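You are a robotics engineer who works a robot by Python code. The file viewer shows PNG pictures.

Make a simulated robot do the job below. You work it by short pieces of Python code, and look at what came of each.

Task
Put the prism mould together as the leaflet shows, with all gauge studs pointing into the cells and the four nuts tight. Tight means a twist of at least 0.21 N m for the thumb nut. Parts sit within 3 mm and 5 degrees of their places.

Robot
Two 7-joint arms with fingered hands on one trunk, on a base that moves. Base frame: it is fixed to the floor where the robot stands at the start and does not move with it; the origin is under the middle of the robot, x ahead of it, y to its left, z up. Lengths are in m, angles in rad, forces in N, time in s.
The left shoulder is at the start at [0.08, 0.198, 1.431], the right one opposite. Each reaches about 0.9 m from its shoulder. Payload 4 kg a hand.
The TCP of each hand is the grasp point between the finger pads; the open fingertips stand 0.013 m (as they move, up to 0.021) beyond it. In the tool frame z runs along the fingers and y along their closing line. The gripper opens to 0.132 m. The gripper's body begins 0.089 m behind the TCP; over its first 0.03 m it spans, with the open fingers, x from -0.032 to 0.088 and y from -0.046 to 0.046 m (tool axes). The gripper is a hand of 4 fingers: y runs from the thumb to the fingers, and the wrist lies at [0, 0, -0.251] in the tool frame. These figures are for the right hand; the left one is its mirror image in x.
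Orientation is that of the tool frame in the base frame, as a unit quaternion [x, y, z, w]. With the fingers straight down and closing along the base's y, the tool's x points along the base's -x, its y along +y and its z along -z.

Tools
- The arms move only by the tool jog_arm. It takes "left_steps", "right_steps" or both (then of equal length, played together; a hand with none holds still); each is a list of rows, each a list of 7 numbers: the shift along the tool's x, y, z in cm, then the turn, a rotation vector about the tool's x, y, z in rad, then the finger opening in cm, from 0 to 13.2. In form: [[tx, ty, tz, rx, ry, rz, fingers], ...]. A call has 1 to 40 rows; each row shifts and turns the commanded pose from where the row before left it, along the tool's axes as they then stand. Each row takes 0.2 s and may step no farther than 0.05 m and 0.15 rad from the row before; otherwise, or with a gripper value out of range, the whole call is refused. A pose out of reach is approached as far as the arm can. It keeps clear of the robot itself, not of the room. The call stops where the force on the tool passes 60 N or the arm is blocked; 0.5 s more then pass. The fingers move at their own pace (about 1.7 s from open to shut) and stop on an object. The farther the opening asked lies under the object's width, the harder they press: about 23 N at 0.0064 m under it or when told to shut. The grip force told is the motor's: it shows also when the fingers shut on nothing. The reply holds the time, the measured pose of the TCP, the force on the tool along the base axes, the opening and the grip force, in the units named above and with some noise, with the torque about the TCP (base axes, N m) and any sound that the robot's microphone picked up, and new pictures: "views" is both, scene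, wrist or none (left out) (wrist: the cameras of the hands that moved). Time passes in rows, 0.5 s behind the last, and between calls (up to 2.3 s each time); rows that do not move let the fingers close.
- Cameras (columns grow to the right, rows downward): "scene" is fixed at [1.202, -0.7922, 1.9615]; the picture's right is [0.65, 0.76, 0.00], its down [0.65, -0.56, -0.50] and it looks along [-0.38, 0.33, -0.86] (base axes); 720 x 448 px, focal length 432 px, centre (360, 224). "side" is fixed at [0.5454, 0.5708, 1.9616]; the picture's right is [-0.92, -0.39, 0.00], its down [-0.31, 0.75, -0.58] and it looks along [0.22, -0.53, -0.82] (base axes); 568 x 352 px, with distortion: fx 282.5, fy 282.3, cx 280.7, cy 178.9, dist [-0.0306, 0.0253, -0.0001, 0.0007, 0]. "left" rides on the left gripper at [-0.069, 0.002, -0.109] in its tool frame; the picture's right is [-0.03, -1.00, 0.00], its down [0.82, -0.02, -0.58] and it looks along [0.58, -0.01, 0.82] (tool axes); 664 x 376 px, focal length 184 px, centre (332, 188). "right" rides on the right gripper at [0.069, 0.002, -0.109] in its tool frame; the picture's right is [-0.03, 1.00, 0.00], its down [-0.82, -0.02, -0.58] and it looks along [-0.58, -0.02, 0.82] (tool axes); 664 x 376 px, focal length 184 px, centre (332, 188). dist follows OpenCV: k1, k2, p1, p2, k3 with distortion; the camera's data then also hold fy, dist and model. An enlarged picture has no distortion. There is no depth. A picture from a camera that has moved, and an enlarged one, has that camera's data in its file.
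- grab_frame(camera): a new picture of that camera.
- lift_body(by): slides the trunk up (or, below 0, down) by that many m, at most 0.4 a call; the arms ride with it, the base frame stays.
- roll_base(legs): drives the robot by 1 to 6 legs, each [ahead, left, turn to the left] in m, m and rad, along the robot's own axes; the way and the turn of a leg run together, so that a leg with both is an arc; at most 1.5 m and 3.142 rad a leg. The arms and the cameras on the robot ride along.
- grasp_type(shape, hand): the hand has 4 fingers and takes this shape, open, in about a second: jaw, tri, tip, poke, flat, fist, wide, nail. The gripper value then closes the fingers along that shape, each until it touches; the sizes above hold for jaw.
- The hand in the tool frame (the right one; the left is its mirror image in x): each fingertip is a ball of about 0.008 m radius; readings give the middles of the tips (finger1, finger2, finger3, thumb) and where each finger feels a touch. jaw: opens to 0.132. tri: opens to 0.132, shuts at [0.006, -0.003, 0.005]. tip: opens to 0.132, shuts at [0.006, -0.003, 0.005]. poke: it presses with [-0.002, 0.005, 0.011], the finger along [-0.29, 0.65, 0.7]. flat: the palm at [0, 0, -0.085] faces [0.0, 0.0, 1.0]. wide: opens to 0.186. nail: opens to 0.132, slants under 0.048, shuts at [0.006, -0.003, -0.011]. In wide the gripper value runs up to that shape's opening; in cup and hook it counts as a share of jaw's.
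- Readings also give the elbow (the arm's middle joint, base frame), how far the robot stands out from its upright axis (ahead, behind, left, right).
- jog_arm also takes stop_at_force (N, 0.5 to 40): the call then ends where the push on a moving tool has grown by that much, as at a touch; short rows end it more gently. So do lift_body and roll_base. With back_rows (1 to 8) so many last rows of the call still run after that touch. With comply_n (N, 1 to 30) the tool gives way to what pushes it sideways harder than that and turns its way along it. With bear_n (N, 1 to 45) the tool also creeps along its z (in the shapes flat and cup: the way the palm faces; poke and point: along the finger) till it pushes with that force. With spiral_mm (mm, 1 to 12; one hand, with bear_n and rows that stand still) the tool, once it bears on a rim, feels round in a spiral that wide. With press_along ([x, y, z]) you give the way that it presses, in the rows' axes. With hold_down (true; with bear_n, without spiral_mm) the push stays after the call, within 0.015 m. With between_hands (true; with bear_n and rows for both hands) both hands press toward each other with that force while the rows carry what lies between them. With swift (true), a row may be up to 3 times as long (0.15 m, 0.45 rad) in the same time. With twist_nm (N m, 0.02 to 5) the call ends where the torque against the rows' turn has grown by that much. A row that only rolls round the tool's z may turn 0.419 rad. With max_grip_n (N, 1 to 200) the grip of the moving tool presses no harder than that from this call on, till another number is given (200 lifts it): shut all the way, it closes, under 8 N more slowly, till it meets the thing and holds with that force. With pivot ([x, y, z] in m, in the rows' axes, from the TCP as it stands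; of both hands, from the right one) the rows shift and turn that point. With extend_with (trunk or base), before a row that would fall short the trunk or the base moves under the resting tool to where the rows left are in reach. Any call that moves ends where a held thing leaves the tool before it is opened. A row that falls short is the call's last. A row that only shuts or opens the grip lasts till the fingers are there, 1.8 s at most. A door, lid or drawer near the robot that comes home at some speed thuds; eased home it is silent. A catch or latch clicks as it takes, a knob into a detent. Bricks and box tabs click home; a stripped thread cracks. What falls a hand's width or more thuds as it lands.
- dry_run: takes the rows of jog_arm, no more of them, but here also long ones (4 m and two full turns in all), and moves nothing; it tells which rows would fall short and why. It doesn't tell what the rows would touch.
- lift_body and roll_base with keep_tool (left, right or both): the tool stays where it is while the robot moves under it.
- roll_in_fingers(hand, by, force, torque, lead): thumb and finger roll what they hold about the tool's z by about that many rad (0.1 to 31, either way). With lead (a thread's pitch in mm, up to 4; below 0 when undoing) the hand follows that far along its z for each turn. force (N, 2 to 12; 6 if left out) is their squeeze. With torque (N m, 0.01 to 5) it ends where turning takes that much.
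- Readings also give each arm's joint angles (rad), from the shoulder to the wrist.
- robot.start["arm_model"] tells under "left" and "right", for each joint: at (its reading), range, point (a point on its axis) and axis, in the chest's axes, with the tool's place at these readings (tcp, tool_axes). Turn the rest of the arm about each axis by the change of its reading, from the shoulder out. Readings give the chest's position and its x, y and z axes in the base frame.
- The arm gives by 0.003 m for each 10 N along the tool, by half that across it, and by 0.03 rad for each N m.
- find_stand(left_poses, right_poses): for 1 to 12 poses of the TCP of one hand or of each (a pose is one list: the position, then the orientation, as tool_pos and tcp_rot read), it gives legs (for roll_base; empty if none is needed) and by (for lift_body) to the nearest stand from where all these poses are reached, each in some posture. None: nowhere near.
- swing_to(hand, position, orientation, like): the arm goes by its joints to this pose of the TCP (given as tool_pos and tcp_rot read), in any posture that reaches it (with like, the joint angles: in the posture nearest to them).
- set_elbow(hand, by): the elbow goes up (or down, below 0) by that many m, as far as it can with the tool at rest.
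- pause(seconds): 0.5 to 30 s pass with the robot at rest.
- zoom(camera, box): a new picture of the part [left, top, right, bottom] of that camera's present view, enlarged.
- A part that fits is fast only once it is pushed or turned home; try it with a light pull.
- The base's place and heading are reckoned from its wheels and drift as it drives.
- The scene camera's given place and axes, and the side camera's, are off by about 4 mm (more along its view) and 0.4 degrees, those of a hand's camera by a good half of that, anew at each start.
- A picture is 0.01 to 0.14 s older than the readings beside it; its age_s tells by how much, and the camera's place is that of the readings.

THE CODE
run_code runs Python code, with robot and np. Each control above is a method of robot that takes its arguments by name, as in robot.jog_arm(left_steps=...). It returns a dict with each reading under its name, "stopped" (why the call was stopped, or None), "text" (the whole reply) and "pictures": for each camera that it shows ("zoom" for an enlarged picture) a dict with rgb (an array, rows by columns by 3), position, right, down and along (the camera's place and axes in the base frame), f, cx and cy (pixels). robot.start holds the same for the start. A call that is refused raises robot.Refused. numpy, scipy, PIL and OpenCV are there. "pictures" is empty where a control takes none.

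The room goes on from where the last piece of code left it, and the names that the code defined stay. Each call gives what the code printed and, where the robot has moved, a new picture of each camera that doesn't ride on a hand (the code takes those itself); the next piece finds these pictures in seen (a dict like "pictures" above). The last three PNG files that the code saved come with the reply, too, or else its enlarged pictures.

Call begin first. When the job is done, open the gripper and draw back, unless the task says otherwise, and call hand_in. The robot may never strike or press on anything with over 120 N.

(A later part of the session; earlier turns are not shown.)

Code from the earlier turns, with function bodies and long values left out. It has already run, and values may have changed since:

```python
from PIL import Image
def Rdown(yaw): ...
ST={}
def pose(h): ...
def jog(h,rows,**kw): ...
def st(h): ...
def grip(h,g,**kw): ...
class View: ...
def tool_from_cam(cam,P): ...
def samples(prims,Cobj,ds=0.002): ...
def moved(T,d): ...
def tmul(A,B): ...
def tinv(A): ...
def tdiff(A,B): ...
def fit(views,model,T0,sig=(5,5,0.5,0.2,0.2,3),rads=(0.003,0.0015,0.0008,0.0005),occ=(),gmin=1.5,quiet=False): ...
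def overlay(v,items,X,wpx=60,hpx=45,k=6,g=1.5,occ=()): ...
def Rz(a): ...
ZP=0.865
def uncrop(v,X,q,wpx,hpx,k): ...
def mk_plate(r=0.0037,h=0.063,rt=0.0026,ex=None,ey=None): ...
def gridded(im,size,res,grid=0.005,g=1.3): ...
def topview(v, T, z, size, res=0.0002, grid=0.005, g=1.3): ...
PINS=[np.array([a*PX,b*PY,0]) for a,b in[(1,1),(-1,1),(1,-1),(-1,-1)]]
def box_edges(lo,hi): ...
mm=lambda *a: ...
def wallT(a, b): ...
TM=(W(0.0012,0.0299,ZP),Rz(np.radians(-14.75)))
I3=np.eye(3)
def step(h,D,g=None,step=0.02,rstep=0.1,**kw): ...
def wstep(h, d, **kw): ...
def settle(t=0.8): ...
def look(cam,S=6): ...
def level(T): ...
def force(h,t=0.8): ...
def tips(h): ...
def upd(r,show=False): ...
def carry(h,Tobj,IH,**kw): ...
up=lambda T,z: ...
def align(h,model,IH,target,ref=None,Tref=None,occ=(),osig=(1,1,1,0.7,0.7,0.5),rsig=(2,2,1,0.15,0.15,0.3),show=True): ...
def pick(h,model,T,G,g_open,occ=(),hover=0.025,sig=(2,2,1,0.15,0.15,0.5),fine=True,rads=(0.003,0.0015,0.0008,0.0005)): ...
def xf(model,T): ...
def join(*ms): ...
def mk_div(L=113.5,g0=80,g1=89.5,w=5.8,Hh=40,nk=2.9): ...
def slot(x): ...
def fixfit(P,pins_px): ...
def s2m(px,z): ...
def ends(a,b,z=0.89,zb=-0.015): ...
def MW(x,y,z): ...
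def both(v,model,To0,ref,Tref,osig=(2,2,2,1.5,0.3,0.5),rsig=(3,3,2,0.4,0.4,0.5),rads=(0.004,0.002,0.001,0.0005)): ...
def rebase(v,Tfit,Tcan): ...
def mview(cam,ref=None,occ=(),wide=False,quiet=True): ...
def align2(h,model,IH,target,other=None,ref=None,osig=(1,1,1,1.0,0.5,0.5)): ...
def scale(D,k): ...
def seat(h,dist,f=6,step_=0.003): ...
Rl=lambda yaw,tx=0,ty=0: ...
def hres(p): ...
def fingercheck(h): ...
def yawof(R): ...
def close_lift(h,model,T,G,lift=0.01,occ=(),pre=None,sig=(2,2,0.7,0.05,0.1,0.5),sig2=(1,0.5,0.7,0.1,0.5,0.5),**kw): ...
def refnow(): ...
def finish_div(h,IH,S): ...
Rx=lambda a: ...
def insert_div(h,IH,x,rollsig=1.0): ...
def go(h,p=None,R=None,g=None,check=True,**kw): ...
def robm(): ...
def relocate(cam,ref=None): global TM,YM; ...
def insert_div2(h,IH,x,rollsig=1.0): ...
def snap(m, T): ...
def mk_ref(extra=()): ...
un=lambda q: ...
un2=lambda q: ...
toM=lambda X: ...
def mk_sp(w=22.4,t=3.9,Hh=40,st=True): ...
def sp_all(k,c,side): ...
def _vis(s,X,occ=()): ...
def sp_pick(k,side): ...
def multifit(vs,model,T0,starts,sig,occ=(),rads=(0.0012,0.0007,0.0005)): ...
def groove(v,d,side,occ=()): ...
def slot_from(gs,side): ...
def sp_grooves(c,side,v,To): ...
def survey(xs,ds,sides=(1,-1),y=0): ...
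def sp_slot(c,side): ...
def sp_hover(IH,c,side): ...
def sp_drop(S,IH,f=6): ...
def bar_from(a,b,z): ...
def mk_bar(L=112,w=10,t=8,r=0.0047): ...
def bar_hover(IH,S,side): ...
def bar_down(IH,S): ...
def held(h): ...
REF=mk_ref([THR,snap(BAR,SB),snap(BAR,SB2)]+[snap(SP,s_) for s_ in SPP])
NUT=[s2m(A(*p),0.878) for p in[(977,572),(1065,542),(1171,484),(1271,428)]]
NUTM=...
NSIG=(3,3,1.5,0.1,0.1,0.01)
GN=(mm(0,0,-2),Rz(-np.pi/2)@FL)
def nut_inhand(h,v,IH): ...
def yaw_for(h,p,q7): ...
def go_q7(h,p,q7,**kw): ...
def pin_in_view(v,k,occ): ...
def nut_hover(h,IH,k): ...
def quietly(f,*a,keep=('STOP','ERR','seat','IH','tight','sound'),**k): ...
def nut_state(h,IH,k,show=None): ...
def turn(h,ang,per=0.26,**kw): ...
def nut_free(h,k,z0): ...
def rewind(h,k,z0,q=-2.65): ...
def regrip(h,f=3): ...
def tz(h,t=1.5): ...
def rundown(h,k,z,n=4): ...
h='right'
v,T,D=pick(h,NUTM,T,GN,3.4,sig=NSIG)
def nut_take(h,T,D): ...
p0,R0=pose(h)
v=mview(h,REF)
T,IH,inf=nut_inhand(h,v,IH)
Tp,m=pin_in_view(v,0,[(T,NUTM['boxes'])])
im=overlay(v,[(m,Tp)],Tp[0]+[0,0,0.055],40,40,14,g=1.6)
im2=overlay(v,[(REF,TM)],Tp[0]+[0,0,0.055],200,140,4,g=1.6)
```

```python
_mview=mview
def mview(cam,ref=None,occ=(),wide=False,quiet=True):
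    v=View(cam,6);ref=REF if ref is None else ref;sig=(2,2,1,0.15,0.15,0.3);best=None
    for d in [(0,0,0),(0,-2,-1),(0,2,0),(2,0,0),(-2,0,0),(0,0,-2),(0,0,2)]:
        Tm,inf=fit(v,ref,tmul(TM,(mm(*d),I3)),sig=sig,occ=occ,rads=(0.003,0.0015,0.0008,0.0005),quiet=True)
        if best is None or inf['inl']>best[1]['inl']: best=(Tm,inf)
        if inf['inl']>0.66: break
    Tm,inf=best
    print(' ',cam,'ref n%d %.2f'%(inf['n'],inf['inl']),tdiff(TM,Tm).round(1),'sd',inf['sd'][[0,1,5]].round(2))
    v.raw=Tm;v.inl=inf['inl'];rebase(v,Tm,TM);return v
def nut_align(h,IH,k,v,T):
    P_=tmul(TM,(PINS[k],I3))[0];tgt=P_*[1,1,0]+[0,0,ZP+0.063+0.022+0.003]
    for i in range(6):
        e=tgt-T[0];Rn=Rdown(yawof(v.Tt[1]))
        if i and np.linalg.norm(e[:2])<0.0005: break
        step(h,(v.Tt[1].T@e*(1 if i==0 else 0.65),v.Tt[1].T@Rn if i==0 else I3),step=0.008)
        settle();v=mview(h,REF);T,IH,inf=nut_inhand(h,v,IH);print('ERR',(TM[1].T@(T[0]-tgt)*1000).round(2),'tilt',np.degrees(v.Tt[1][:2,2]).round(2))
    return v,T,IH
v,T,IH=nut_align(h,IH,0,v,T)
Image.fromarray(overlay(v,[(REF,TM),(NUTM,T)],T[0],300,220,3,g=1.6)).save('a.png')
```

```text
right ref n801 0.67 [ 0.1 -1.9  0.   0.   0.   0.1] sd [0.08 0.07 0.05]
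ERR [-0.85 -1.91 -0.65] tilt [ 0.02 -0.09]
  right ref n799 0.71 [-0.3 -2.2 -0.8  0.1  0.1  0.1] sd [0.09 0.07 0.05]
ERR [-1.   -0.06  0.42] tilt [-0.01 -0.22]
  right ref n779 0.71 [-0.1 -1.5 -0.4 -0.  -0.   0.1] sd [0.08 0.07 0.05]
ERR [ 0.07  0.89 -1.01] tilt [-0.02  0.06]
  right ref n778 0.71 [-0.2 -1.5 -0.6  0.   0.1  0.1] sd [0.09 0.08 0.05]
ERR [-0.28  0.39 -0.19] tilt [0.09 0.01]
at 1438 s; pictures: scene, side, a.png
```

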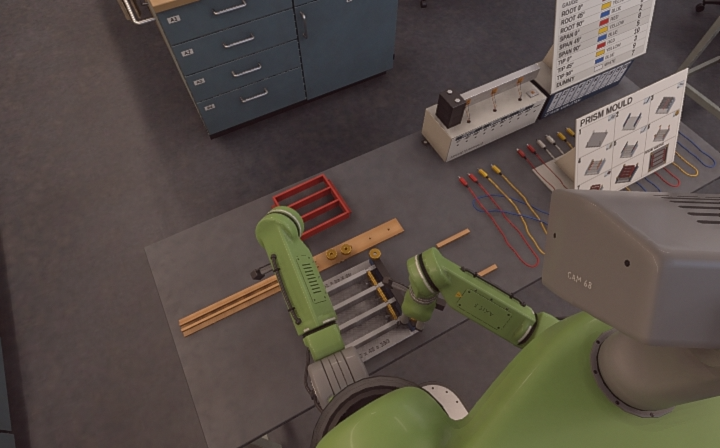

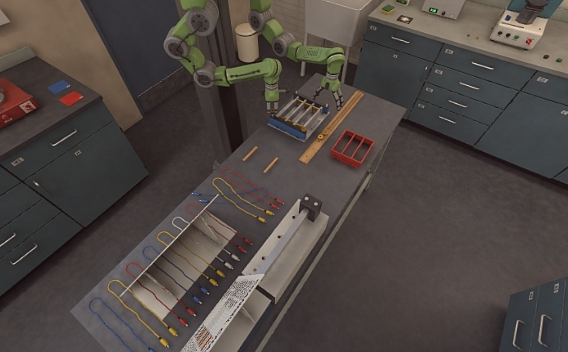

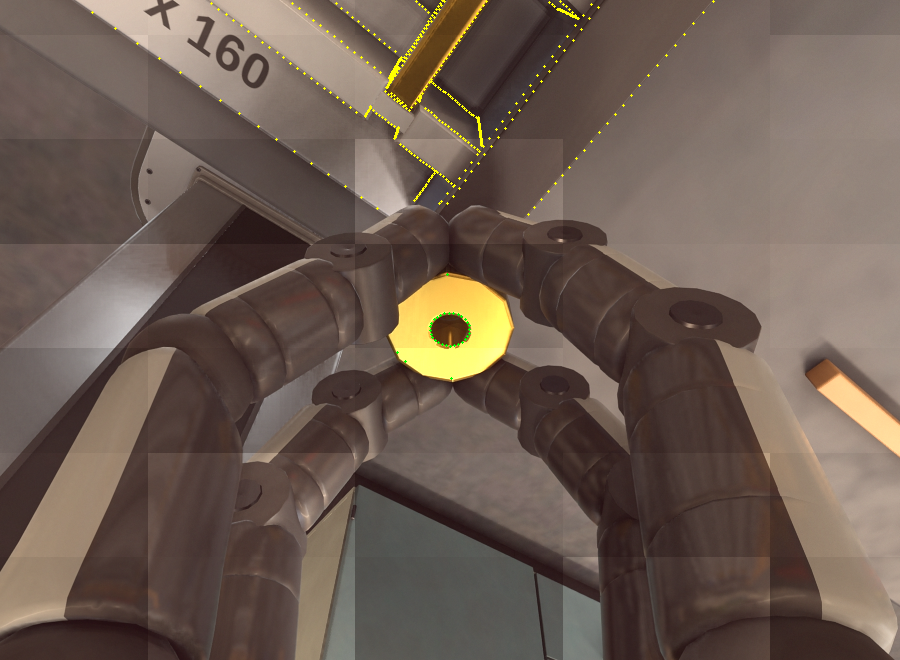

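```python
r=seat(h,0.020,2.5,0.001)
v,T,IH,e=nut_state(h,IH,0);print(e)
Image.fromarray(overlay(v,[(NUTM,T)],T[0],120,100,6,g=1.3)).save('a.png')
```

```text
STOPPED: stopped in row 10 (right hand): the force on the tool changed by as much as was asked; the commanded pose now lies on the row's line, as far along as the tool got
seat dz -8.6 [-0.3  0.4 -1.2] [-0.5  0.5  0.6]
nut: dxy [ 0.4 -0.2] bottom above bar 10.9 in tool [-0.9 -0.4 -1. ] F [-0.6, -0.2, 0.7] T [-0.02, 0.02, 0.0] q7 -2.447
[ 0.4 -0.2 80.9]
at 1443 s; pictures: scene, side, a.png
```

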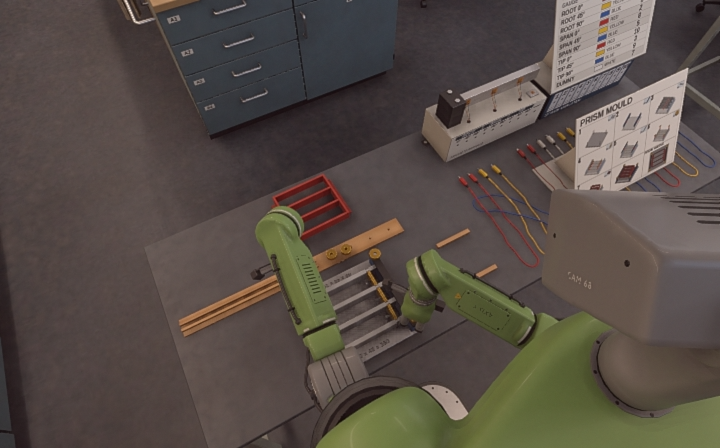

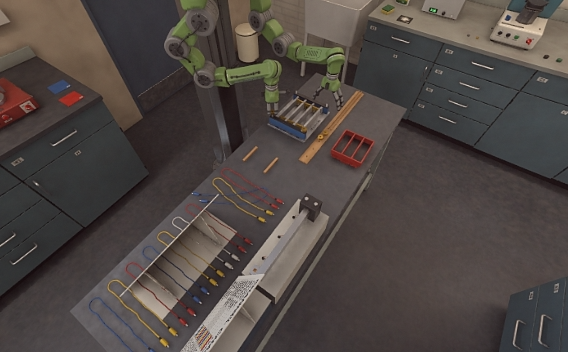

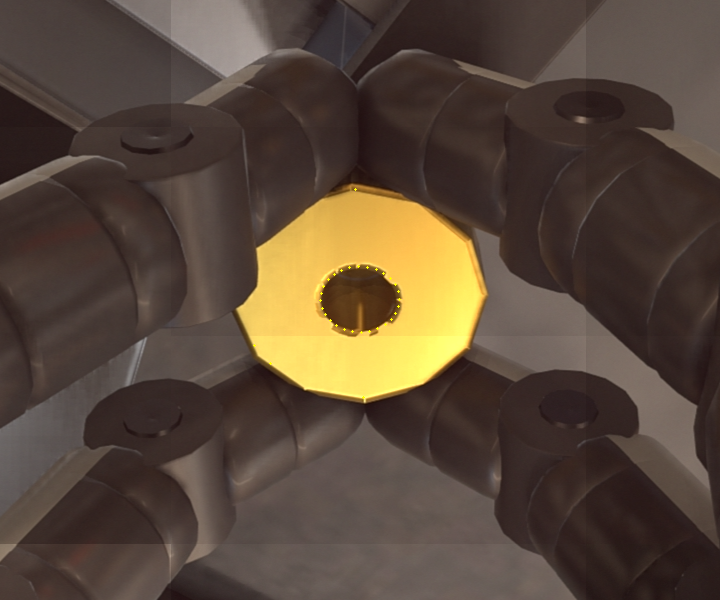

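```python
r=jog(h,[[0]*7]*8,bear_n=3)
v,T,IH,e=nut_state(h,IH,0);print(e)
Image.fromarray(overlay(v,[(NUTM,T)],T[0],120,100,6,g=1.3)).save('a.png')
```

```text
nut: dxy [0.4 0.4] bottom above bar 5.1 in tool [-0.8 -0.5 -1. ] F [0.8, 2.1, -1.1] T [0.01, 0.0, -0.03] q7 -2.435
[ 0.4  0.4 75.1]
at 1446 s; pictures: scene, side, a.png
```

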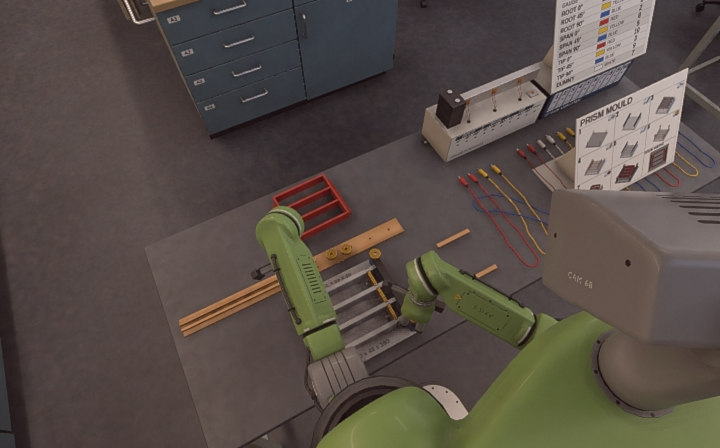

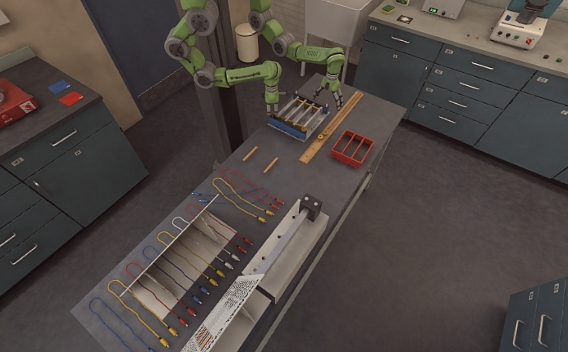

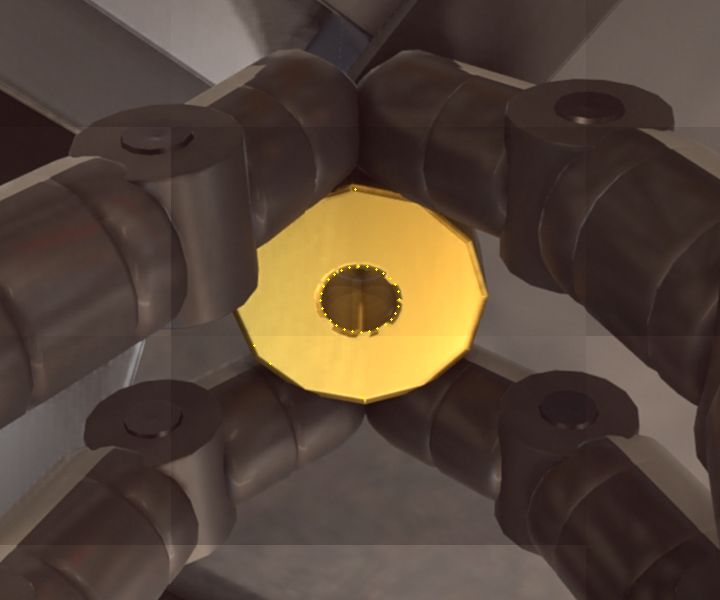

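```python
r=jog(h,[[0]*7]*6,bear_n=3)
v,T,IH,e=nut_state(h,IH,0);print(e)
r=turn(h,5.0,per=0.15,bear_n=3,twist_nm=0.12)
v,T,IH,e=nut_state(h,IH,0);print(e)
Image.fromarray(overlay(v,[(NUTM,T)],T[0],120,100,6,g=1.3)).save('a.png')
```

```text
nut: dxy [0.9 1. ] bottom above bar 1.6 in tool [-1.1 -0.4 -1. ] F [1.3, 2.6, 3.0] T [0.0, 0.02, -0.02] q7 -2.428
[ 0.9  1.  71.6]
nut: dxy [0.1 0.9] bottom above bar 0.2 in tool [-1.5 -1.1 -1. ] F [1.3, 1.8, 2.3] T [0.02, -0.02, 0.03] q7 2.318
[ 0.1  0.9 70.2]
at 1456 s; pictures: scene, side, a.png
```

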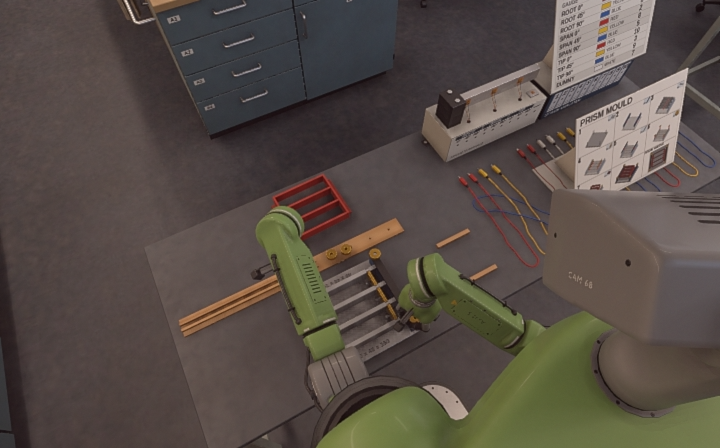

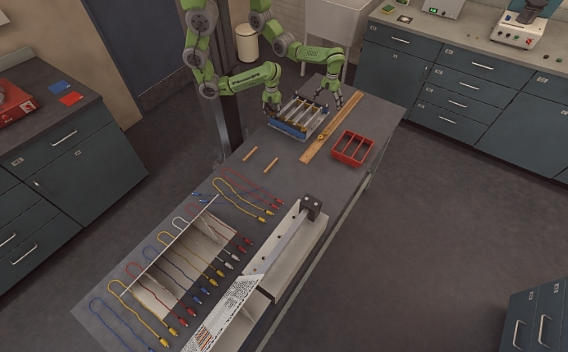

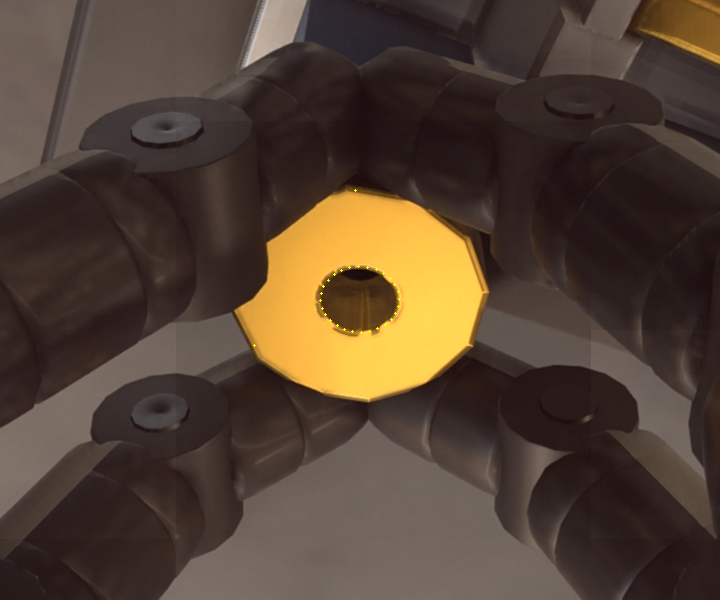

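```python
ok,z=rundown(h,0,0.0707,5);print(ok,z);st(h)
v=look(h);Image.fromarray(overlay(v,[],tmul(TM,(PINS[0]+[0,0,0.067],I3))[0],120,100,6,g=1.3)).save('a.png')
```

```text
top 72.2 turned 4.96 tz 0.01
top 71.9 turned 4.96 tz 0.04
top 70.7 turned 4.97 tz 0.02
top 69.4 turned 4.98 tz 0.03
STOPPED: stopped in row 9 (right hand): the torque grew by the amount asked; the commanded pose is now the measured one
top 68.3 turned 1.19 tz 0.07
True 0.06806353503184713
right p [ 1.0451 -0.4487  0.93  ] uv [0.1058 0.1442] yaw -50.31 z [-0.0009 -0.0018 -1.    ] F [0.1, 1.9, 1.7] T [-0.02, 0.01, 0.07] gap 0.0013 3.2 q [-0.56, -0.625, 0.749, 1.73, 2.267, 2.349, -1.243]
at 1545 s; pictures: scene, side, a.png
```

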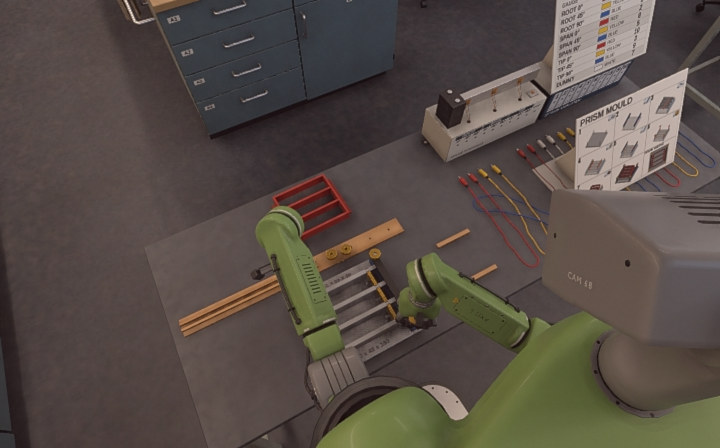

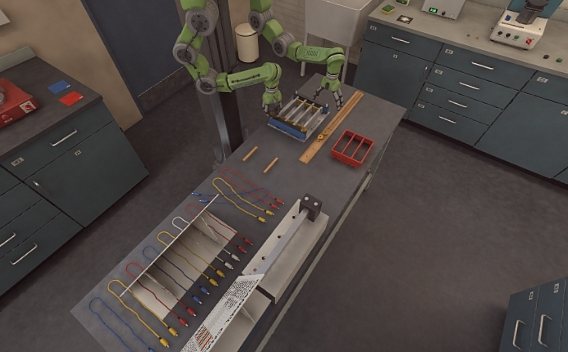

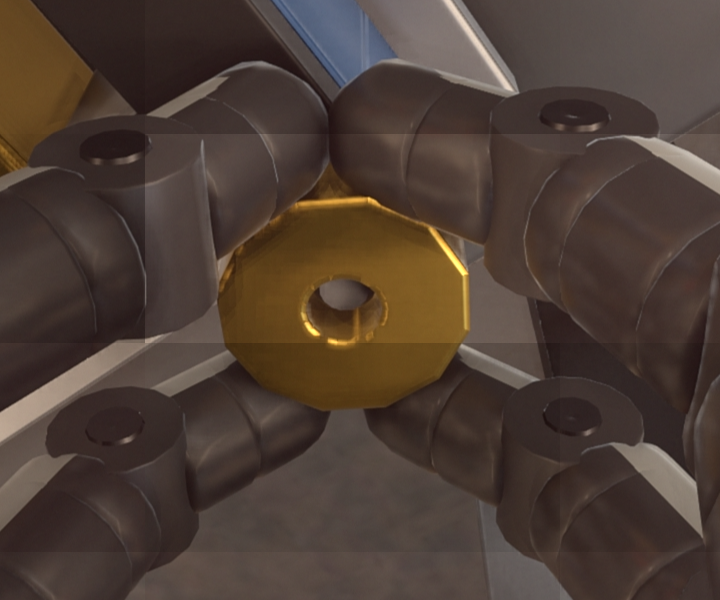

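```python
def tighten(h,k,target=0.33,nmax=30):
    X=tmul(TM,(PINS[k]+[0,0,0.066],I3))[0]
    grip(h,0,max_grip_n=10);settle(1.0);print('gripped',force(h,1),ST[h+'_finger_gap'])
    ims=[look(h).crop(X,70,70,6)[0]];log=[]
    for i in range(nmax):
        r=turn(h,0.08,per=0.04);T0=ST[h+'_wrist_torque'][2];F,T=force(h,0.5);log.append(T0)
        print(i,r['stopped'],F,T0,T[2],ST[h+'_joint angles'][6],ST[h+'_finger_force'])
        if r['stopped'] or (len(log)>2 and np.mean(log[-3:])>target-0.015 and T[2]>0.2) or min(T0,T[2]+0.1)>0.42: break
    ims.append(look(h).crop(X,70,70,6)[0]);Image.fromarray(np.hstack(ims).astype(np.uint8)).save('a.png')
tighten(h,0)
```

```text
gripped (array([1.9, 1.4, 1.3]), array([ 0.01, -0.02,  0.09])) 0.0017
0 None [2.6 1.3 0. ] 0.11 0.15 -1.164 10.1
1 None [ 0.4  1.7 -0.9] 0.19 0.17 -1.091 10.2
2 None [1.7 1.  0.7] 0.15 0.18 -1.019 10.1
3 None [ 0.6  0.9 -0.3] 0.19 0.16 -0.934 10.0
4 None [2.5 3.8 0.1] 0.18 0.2 -0.864 9.6
5 None [ 0.4  2.  -0.2] 0.22 0.2 -0.794 10.1
6 None [-2.9  0.5 -0.2] 0.09 0.08 -0.705 10.0
7 None [-1.2  3.4  0.3] 0.17 0.2 -0.623 10.3
8 None [-0.5  4.8 -1.3] 0.19 0.17 -0.553 10.9
9 None [ 1.6  2.7 -0.7] 0.1 0.09 -0.475 9.9
10 None [2.6 1.6 0.4] 0.11 0.07 -0.401 10.1
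11 None [2.3 2.  0.1] 0.14 0.18 -0.319 10.1
12 None [1.5 1.8 0.6] 0.25 0.21 -0.25 9.7
13 None [1.8 1.8 0.8] 0.17 0.23 -0.173 10.4
14 None [ 1.5  0.7 -2.4] 0.17 0.16 -0.093 10.1
15 None [ 3.6  1.6 -0.6] 0.25 0.22 -0.021 9.9
16 None [ 2.3  1.5 -2.7] 0.27 0.22 0.047 9.8
17 None [6.  1.1 0.5] 0.28 0.27 0.131 10.4
18 None [ 2.1  0.7 -3. ] 0.27 0.26 0.201 9.6
19 None [ 1.4  0.9 -0.4] 0.29 0.27 0.276 10.1
20 None [ 1.6  2.2 -0.5] 0.32 0.3 0.358 9.8
21 None [ 1.5  1.3 -0.4] 0.36 0.32 0.433 10.3
at 1576 s; pictures: scene, side, a.png
```

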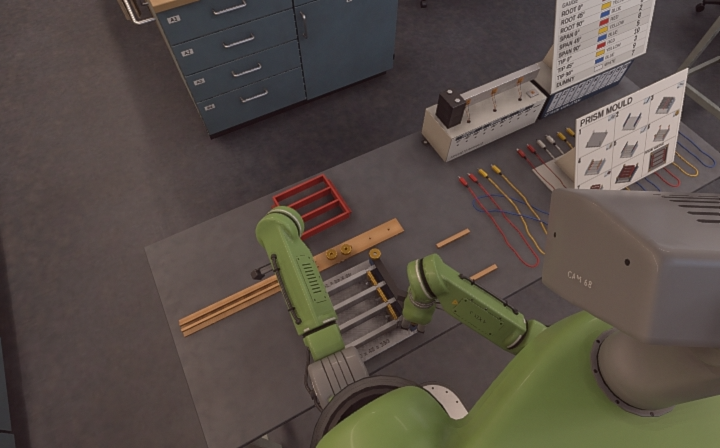

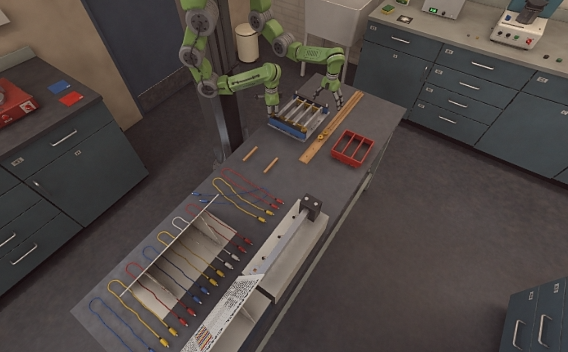

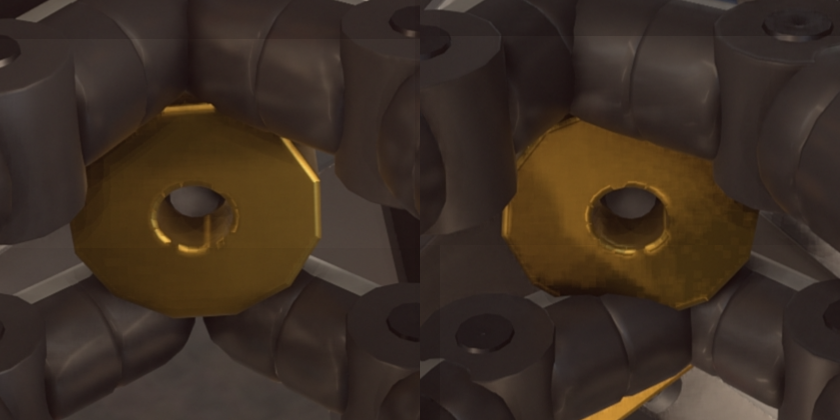

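```python
r=turn(h,0.05,per=0.05);print(ST[h+'_wrist_torque'],force(h,0.5))
grip(h,3.4,max_grip_n=200);settle(0.5)
v,T=nut_free(h,0,0.0674)
wstep(h,[0,0,0.05],step=0.01)
st('left');print(toM(pose('left')[0]),robm())
pl,Rl=pose('left')
go('left',MW(-60,-290,140),Rl);st('left')
```

```text
[0.01, 0.01, 0.31] (array([2.9, 3.4, 0.2]), array([ 0.02, -0.06,  0.33]))
free nut dxy [-0.2  0.4] top 66.6 0.86
left p [ 0.786  -0.6015  0.9666] uv [-0.1148 -0.0603] yaw -105.53 z [ 0.006  0.002 -1.   ] F [-0.1, 0.2, 0.4] T [0.02, 0.0, 0.0] gap 0.1316 0.0 q [-0.106, -0.059, 0.881, 1.002, 2.3, 2.309, -0.775]
[-110.8  -98.8  101.6] (array([0.404, 0.067]), np.float64(181.8))
left p [ 0.7842 -0.7971  1.0082] uv [-0.0749 -0.2518] yaw -105.53 z [ 0.0064  0.0048 -1.    ] F [0.4, 0.4, 0.4] T [0.0, 0.01, -0.02] gap 0.1316 0.1 q [0.349, -0.211, 1.134, 0.974, 2.201, 2.445, -1.328]
at 1585 s; pictures: scene, side, 8157_zoom.png, 8158_zoom.png, 8159_zoom.png
```

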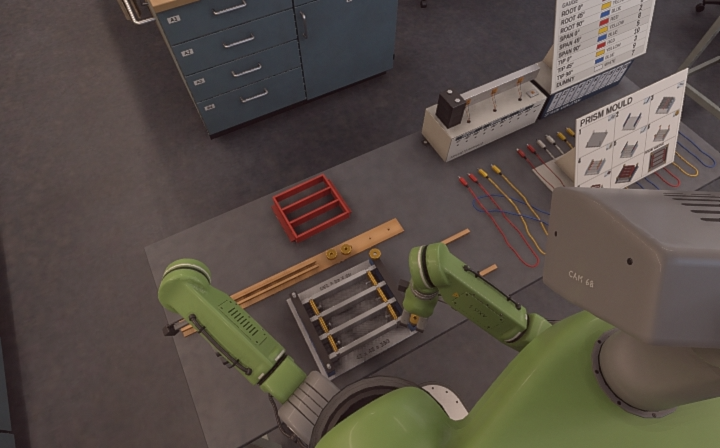

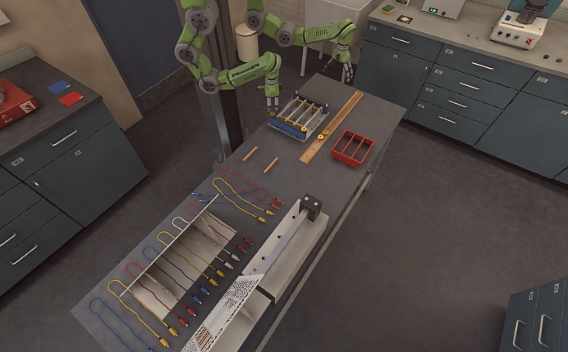

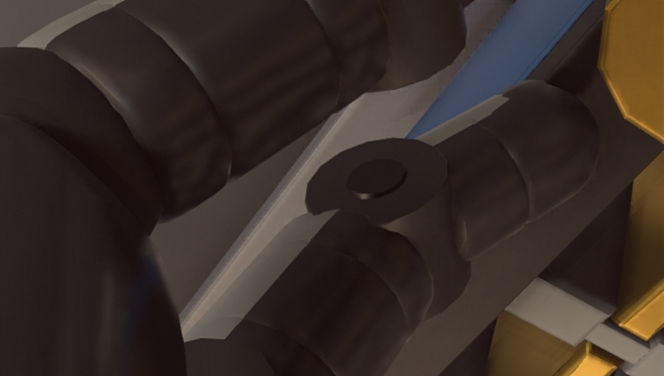

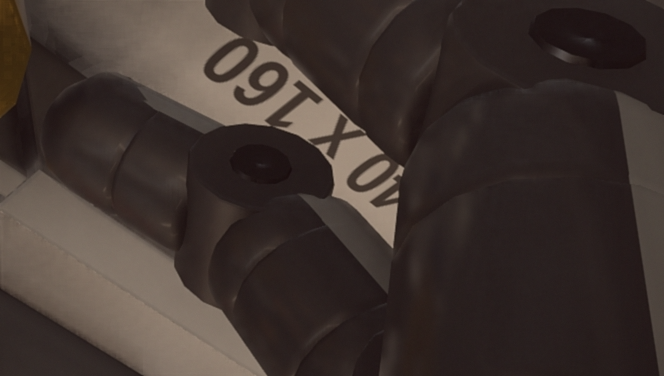

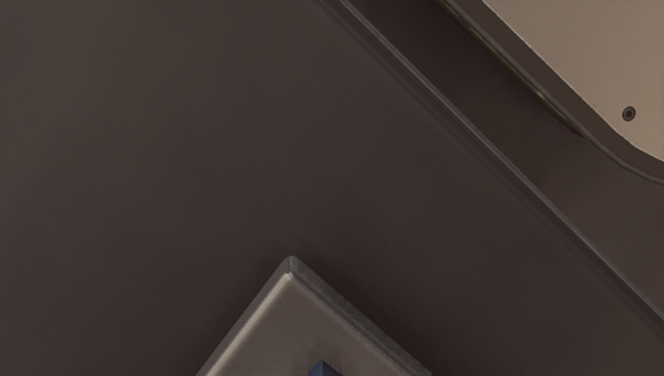

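```python
p,R=pose('right');tg=MW(100,-118,66)
d=R.T@(tg-p)*100
r=robot.dry_run(right_steps=[[*d,0,0,0,3.4],[0,0,0,0,0,2.0,3.4]]);print(r['text'])
r=robot.dry_run(right_steps=[[*d,0,0,0,3.4],[0,0,0,0,0,-2.0,3.4]]);print(r['text'])
p,R=pose('left');d=R.T@(tg-p)*100
r=robot.dry_run(left_steps=[[*d,0,0,0,3.4],[0,0,0,0,0,-2.0,3.4]]);print(r['text'])
h='right';k=1;T=tmul(TM,(np.r_[NUT[k][:2],0.0105],I3));H=tmul(T,GN)
go(h,H[0]+[0,0,0.11],H[1],g=3.4);go(h,H[0]+[0,0,0.07],H[1],g=3.4)
v,T,D=pick(h,NUTM,T,GN,3.4,sig=NSIG);print(toM(T[0]));st(h)
Image.fromarray(overlay(v,[(NUTM,T)],T[0],160,130,4)).save('a.png')
```

```text
every row is in reach
right fingertips at the last pose, as now bent (base frame): [[0.959, -0.693, 0.926], [0.957, -0.657, 0.926], [1.008, -0.656, 0.926], [1.009, -0.692, 0.926]]
every row is in reach
right fingertips at the last pose, as now bent (base frame): [[0.986, -0.644, 0.926], [1.014, -0.666, 0.926], [0.982, -0.705, 0.926], [0.954, -0.682, 0.926]]
every row is in reach
left fingertips at the last pose, as now bent (base frame): [[0.991, -0.602, 0.925], [0.956, -0.607, 0.924], [0.979, -0.753, 0.923], [1.015, -0.748, 0.925]]
fit n=110 inl=0.93 med=0.10 d [ 0.36 -0.8  -0.15  0.   -0.   -0.  ]
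fit n=111 inl=0.89 med=0.14 d [-0.93  0.95 -0.77 -0.    0.   -0.  ]
to grasp [-0.71 -0.2  18.6   0.12  0.16  0.36]
[-174.5   68.4    9.6]
right p [ 0.7689 -0.4244  0.8902] uv [-0.1692  0.1091] yaw 75.37 z [-0.0009  0.0044 -1.    ] F [-0.1, 0.6, -0.6] T [-0.03, 0.0, -0.02] gap 0.0348 0.1 q [-0.347, 0.625, -0.049, 1.009, 2.515, 1.925, 2.889]
at 1595 s; pictures: scene, side, a.png
```

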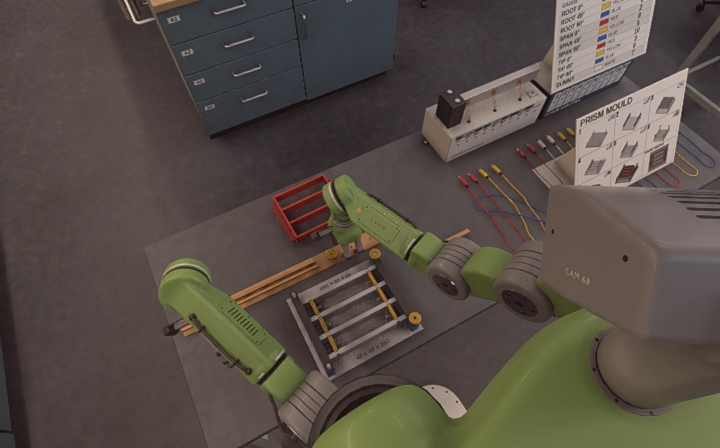

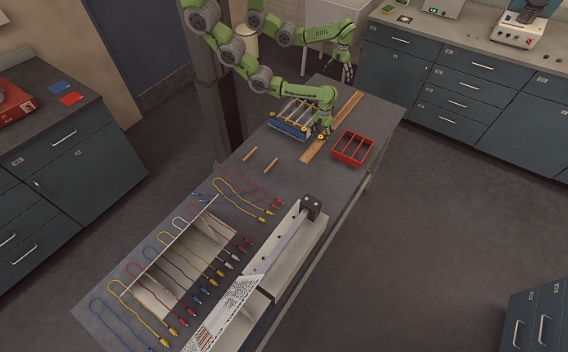

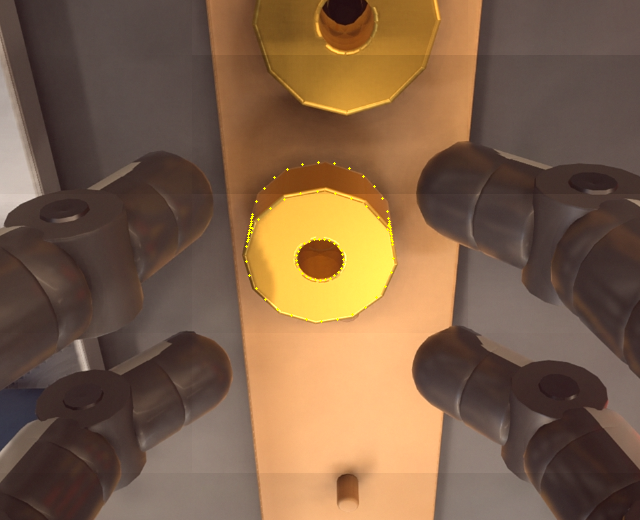

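```python
IH=nut_take(h,T,D);st(h)
```

```text
fit n=42 inl=0.76 med=0.16 d [-2.05  1.01  0.8   0.02  0.01 -0.  ]
IH [-1.7  2.1 -3. ] 0.0 2.9 [[0.0126, 0.0059, 0.0056], [-0.0188, 0.0079, 0.0084], [-0.013, -0.0049, 0.0046], [0.0131, -0.0019, 0.0049]]
IH [-1.8  1.7 -3. ] 0.95 [-175.3   70.5   21.6]
right p [ 0.77   -0.4245  0.8836] uv [-0.1681  0.1092] yaw 74.89 z [-0.0021  0.006  -1.    ] F [-0.7, -0.2, 0.4] T [-0.01, -0.01, -0.04] gap 0.0 3.4 q [-0.347, 0.627, -0.054, 1.0, 2.522, 1.911, 2.904]
at 1602 s; pictures: scene, side, a.png
```

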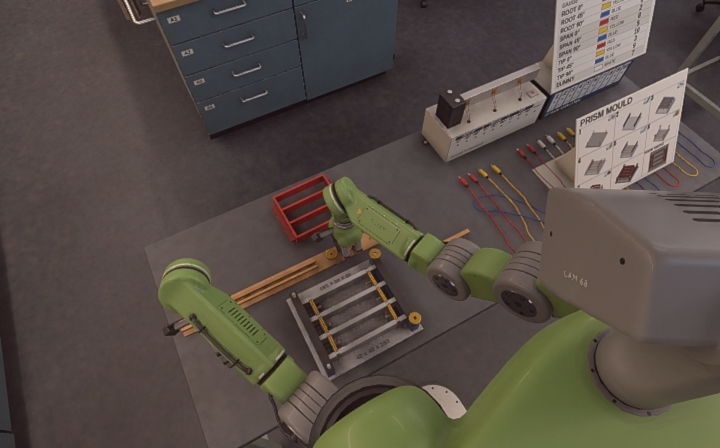

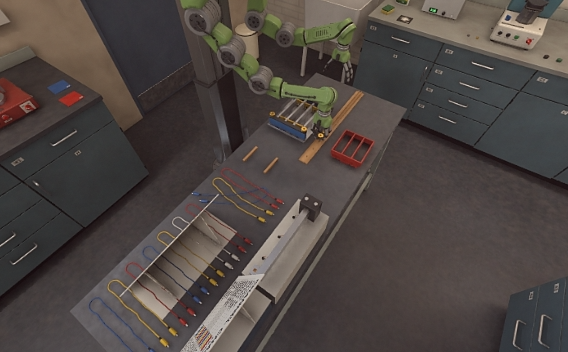

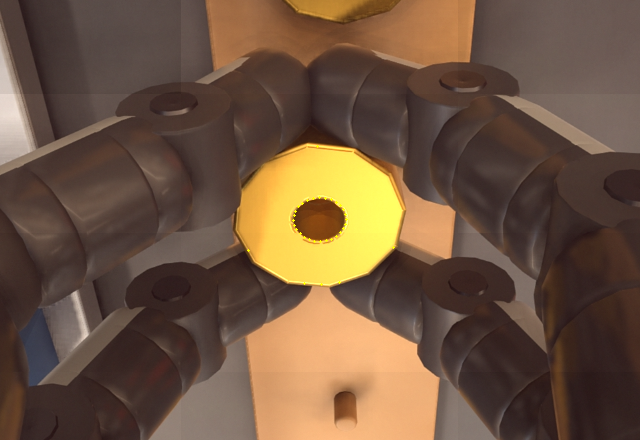

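```python
wstep(h,[0,0,0.09],step=0.01)
IH=nut_hover(h,IH,2);st(h)
```

```text
right ref n2066 0.62 [-0.7 -3.2  0.3  0.   0.1 -0.1] sd [0.06 0.04 0.02]
nut in tool [-1.6   1.64 -2.98] 36 0.89
pin [ 100.4 -117.     0. ] 80 0.51 [0.13 0.16]
ERR [-2.58 -1.35 -0.26] tilt [ 0.09 -0.07]
ERR [-0.08 -0.24 -0.33] tilt [ 0.13 -0.1 ]
right p [ 0.9839 -0.6783  0.9487] uv [ 0.0949 -0.0932] yaw 52.21 z [ 0.  0. -1.] F [0.4, -0.8, -1.3] T [0.0, -0.01, 0.01] gap 0.0 2.7 q [-1.028, -0.112, 0.96, 0.915, 2.367, 2.196, -2.461]
at 1620 s; pictures: scene, side, a.png
```

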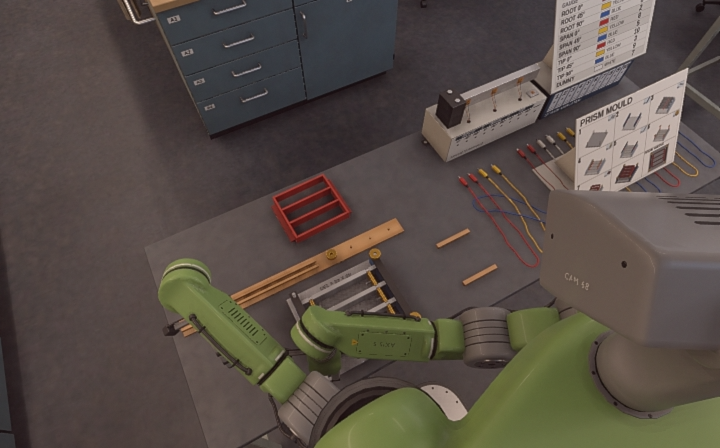

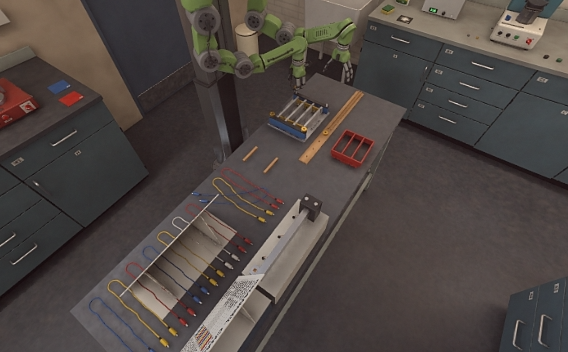

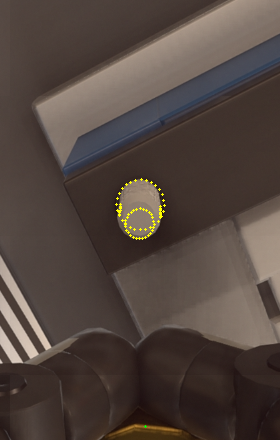

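```python
r=seat(h,0.020,2.5,0.001)
v,T,IH,e=nut_state(h,IH,2);print(e)
for i in range(3):
    r=jog(h,[[0]*7]*6,bear_n=3);z0=e[2]
    v,T,IH,e=nut_state(h,IH,2);print(e)
    if e[2]<73.5 or e[2]>z0-0.7: break
Image.fromarray(overlay(v,[(NUTM,T)],T[0],120,100,6,g=1.3)).save('a.png')
```

```text
STOPPED: stopped in row 20 (right hand): the force on the tool changed by as much as was asked; the commanded pose now lies on the row's line, as far along as the tool got
seat dz -15.5 [-0.2 -0.2  0.1] [-2.5 -0.4  0. ]
nut: dxy [-0.8  0.6] bottom above bar 0.6 in tool [-1.4  1.7 -3. ] F [-3.0, 0.4, -1.1] T [0.0, -0.01, 0.0] q7 -2.424
[-0.8  0.6 70.6]
nut: dxy [-0.6  0.9] bottom above bar 0.3 in tool [-1.8  1.5 -3. ] F [-1.5, -1.4, 3.4] T [-0.04, 0.04, -0.01] q7 -2.424
[-0.6  0.9 70.3]
at 1630 s; pictures: scene, side, a.png
```

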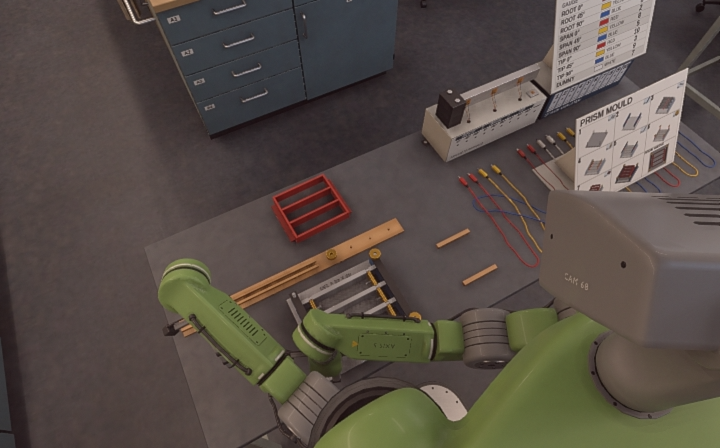

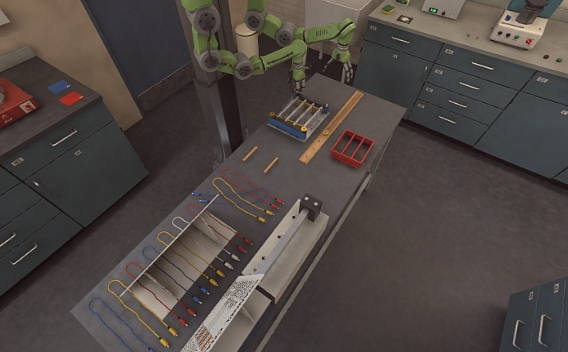

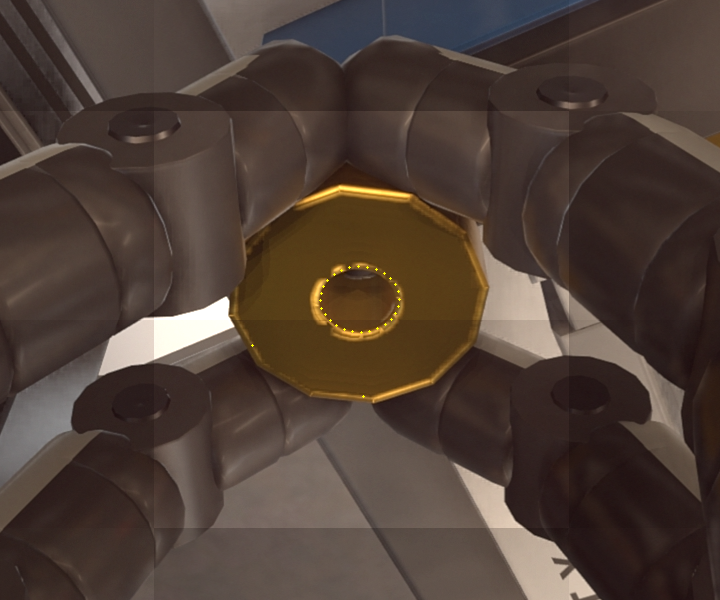

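```python
r=turn(h,5.0,per=0.15,bear_n=3,twist_nm=0.12,pivot=[float(IH[0][0]),float(IH[0][1]),0])
v,T,IH,e=nut_state(h,IH,2);print(e)
if not r['stopped']:
    ok,z=rundown(h,2,0.0712,6);print(ok,z);st(h)
v=look(h);Image.fromarray(overlay(v,[],tmul(TM,(PINS[2]+[0,0,0.067],I3))[0],120,100,6,g=1.3)).save('a.png')
```

```text
nut: dxy [-1.   1.2] bottom above bar -0.8 in tool [-2.6  1.5 -3. ] F [-2.9, -1.0, 1.7] T [0.03, -0.02, 0.01] q7 2.435
[-1.   1.2 69.2]
top 71.5 turned 5.06 tz 0.03
top 70.0 turned 5.06 tz 0.03
top 68.8 turned 5.06 tz 0.01
top 67.5 turned 5.08 tz 0.03
STOPPED: stopped in row 9 (right hand): the torque grew by the amount asked; the commanded pose is now the measured one
top 66.8 turned 1.19 tz 0.06
True 0.06656234076433121
right p [ 0.9856 -0.6762  0.9257] uv [ 0.0962 -0.0908] yaw -13.33 z [-0.0077  0.0029 -1.    ] F [-2.1, 0.6, -0.2] T [0.0, 0.03, 0.06] gap 0.0022 2.3 q [-1.028, -0.007, 0.667, 1.121, 2.344, 2.22, -1.335]
at 1728 s; pictures: scene, side, a.png
```

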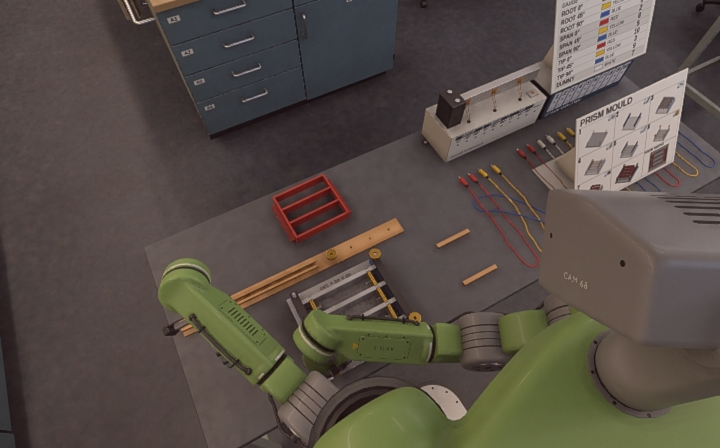

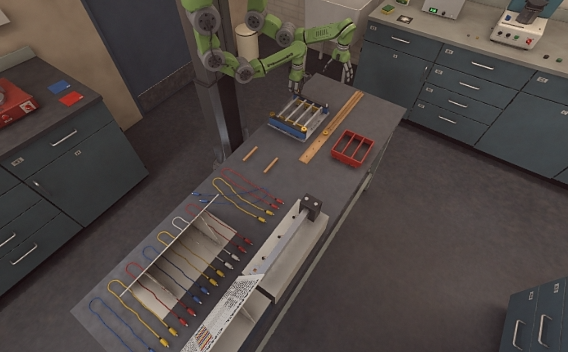

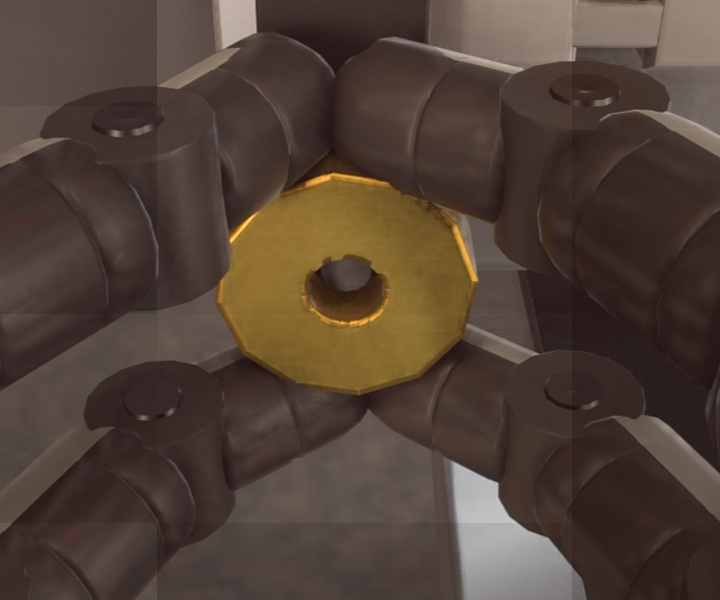

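```python
print(ST.get('right_touch'))
v,T=rewind(h,2,0.067,q=-2.0);print(toM(v.Tt[0]),toM(T[0]));st(h)
regrip(h);print(ST.get('right_touch'))
tighten(h,2,nmax=34)
```

```text
[[0.0124, 0.0046, 0.0028], [-0.0153, 0.0035, 0.004], [-0.014, -0.0034, 0.0041], [0.013, -0.0049, 0.0047]]
free nut dxy [ 0.2 -0.2] top 67.9 0.89
free nut dxy [ 0.1 -0.1] top 66.7 0.88
[ 100.1 -117.9   64.7] [ 100.1 -118.1   66.7]
right p [ 0.9834 -0.6777  0.9309] uv [ 0.0943 -0.0927] yaw 24.60 z [-0.0032  0.0054 -1.    ] F [-0.5, -0.1, -0.1] T [0.02, 0.02, 0.0] gap 0.0351 0.0 q [-1.026, -0.038, 0.754, 1.049, 2.36, 2.199, -1.986]
[[0.0127, 0.0079, 0.0051], [-0.0119, 0.0061, 0.005], [-0.0127, -0.0069, 0.0047], [0.0138, -0.0045, 0.0051]]
gripped (array([ 0.6,  1.3, -0.3]), array([ 0.01, -0.02,  0.08])) 0.0019
0 None [ 0.2  3.4 -0.4] 0.15 0.17 -1.915 9.8
1 None [-2.1  0.6 -0.3] 0.19 0.15 -1.836 10.3
2 None [ 1.1 -0.1 -0.5] 0.16 0.09 -1.758 9.7
3 None [-0.7  1.9 -0.5] 0.16 0.19 -1.681 10.1
4 None [2.6 0.9 0.9] 0.2 0.21 -1.611 10.2
5 None [0.5 1.5 0.8] 0.23 0.17 -1.531 9.8
6 None [0.3 3.2 0. ] 0.23 0.25 -1.454 9.9
7 None [-1.5  2.1 -0.2] 0.24 0.22 -1.384 10.0
8 None [ 0.9  3.7 -0.7] 0.24 0.21 -1.302 10.2
9 None [0.  3.3 0.1] 0.24 0.26 -1.227 9.5
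10 None [-0.8  2.4 -0.7] 0.3 0.32 -1.147 9.8
11 None [ 0.   3.5 -0.1] 0.3 0.32 -1.066 10.1
12 None [ 2.2  1.6 -0.1] 0.31 0.36 -0.991 9.7
13 None [ 3.   2.7 -0.4] 0.34 0.33 -0.915 10.0
at 1756 s; pictures: scene, side, a.png
```

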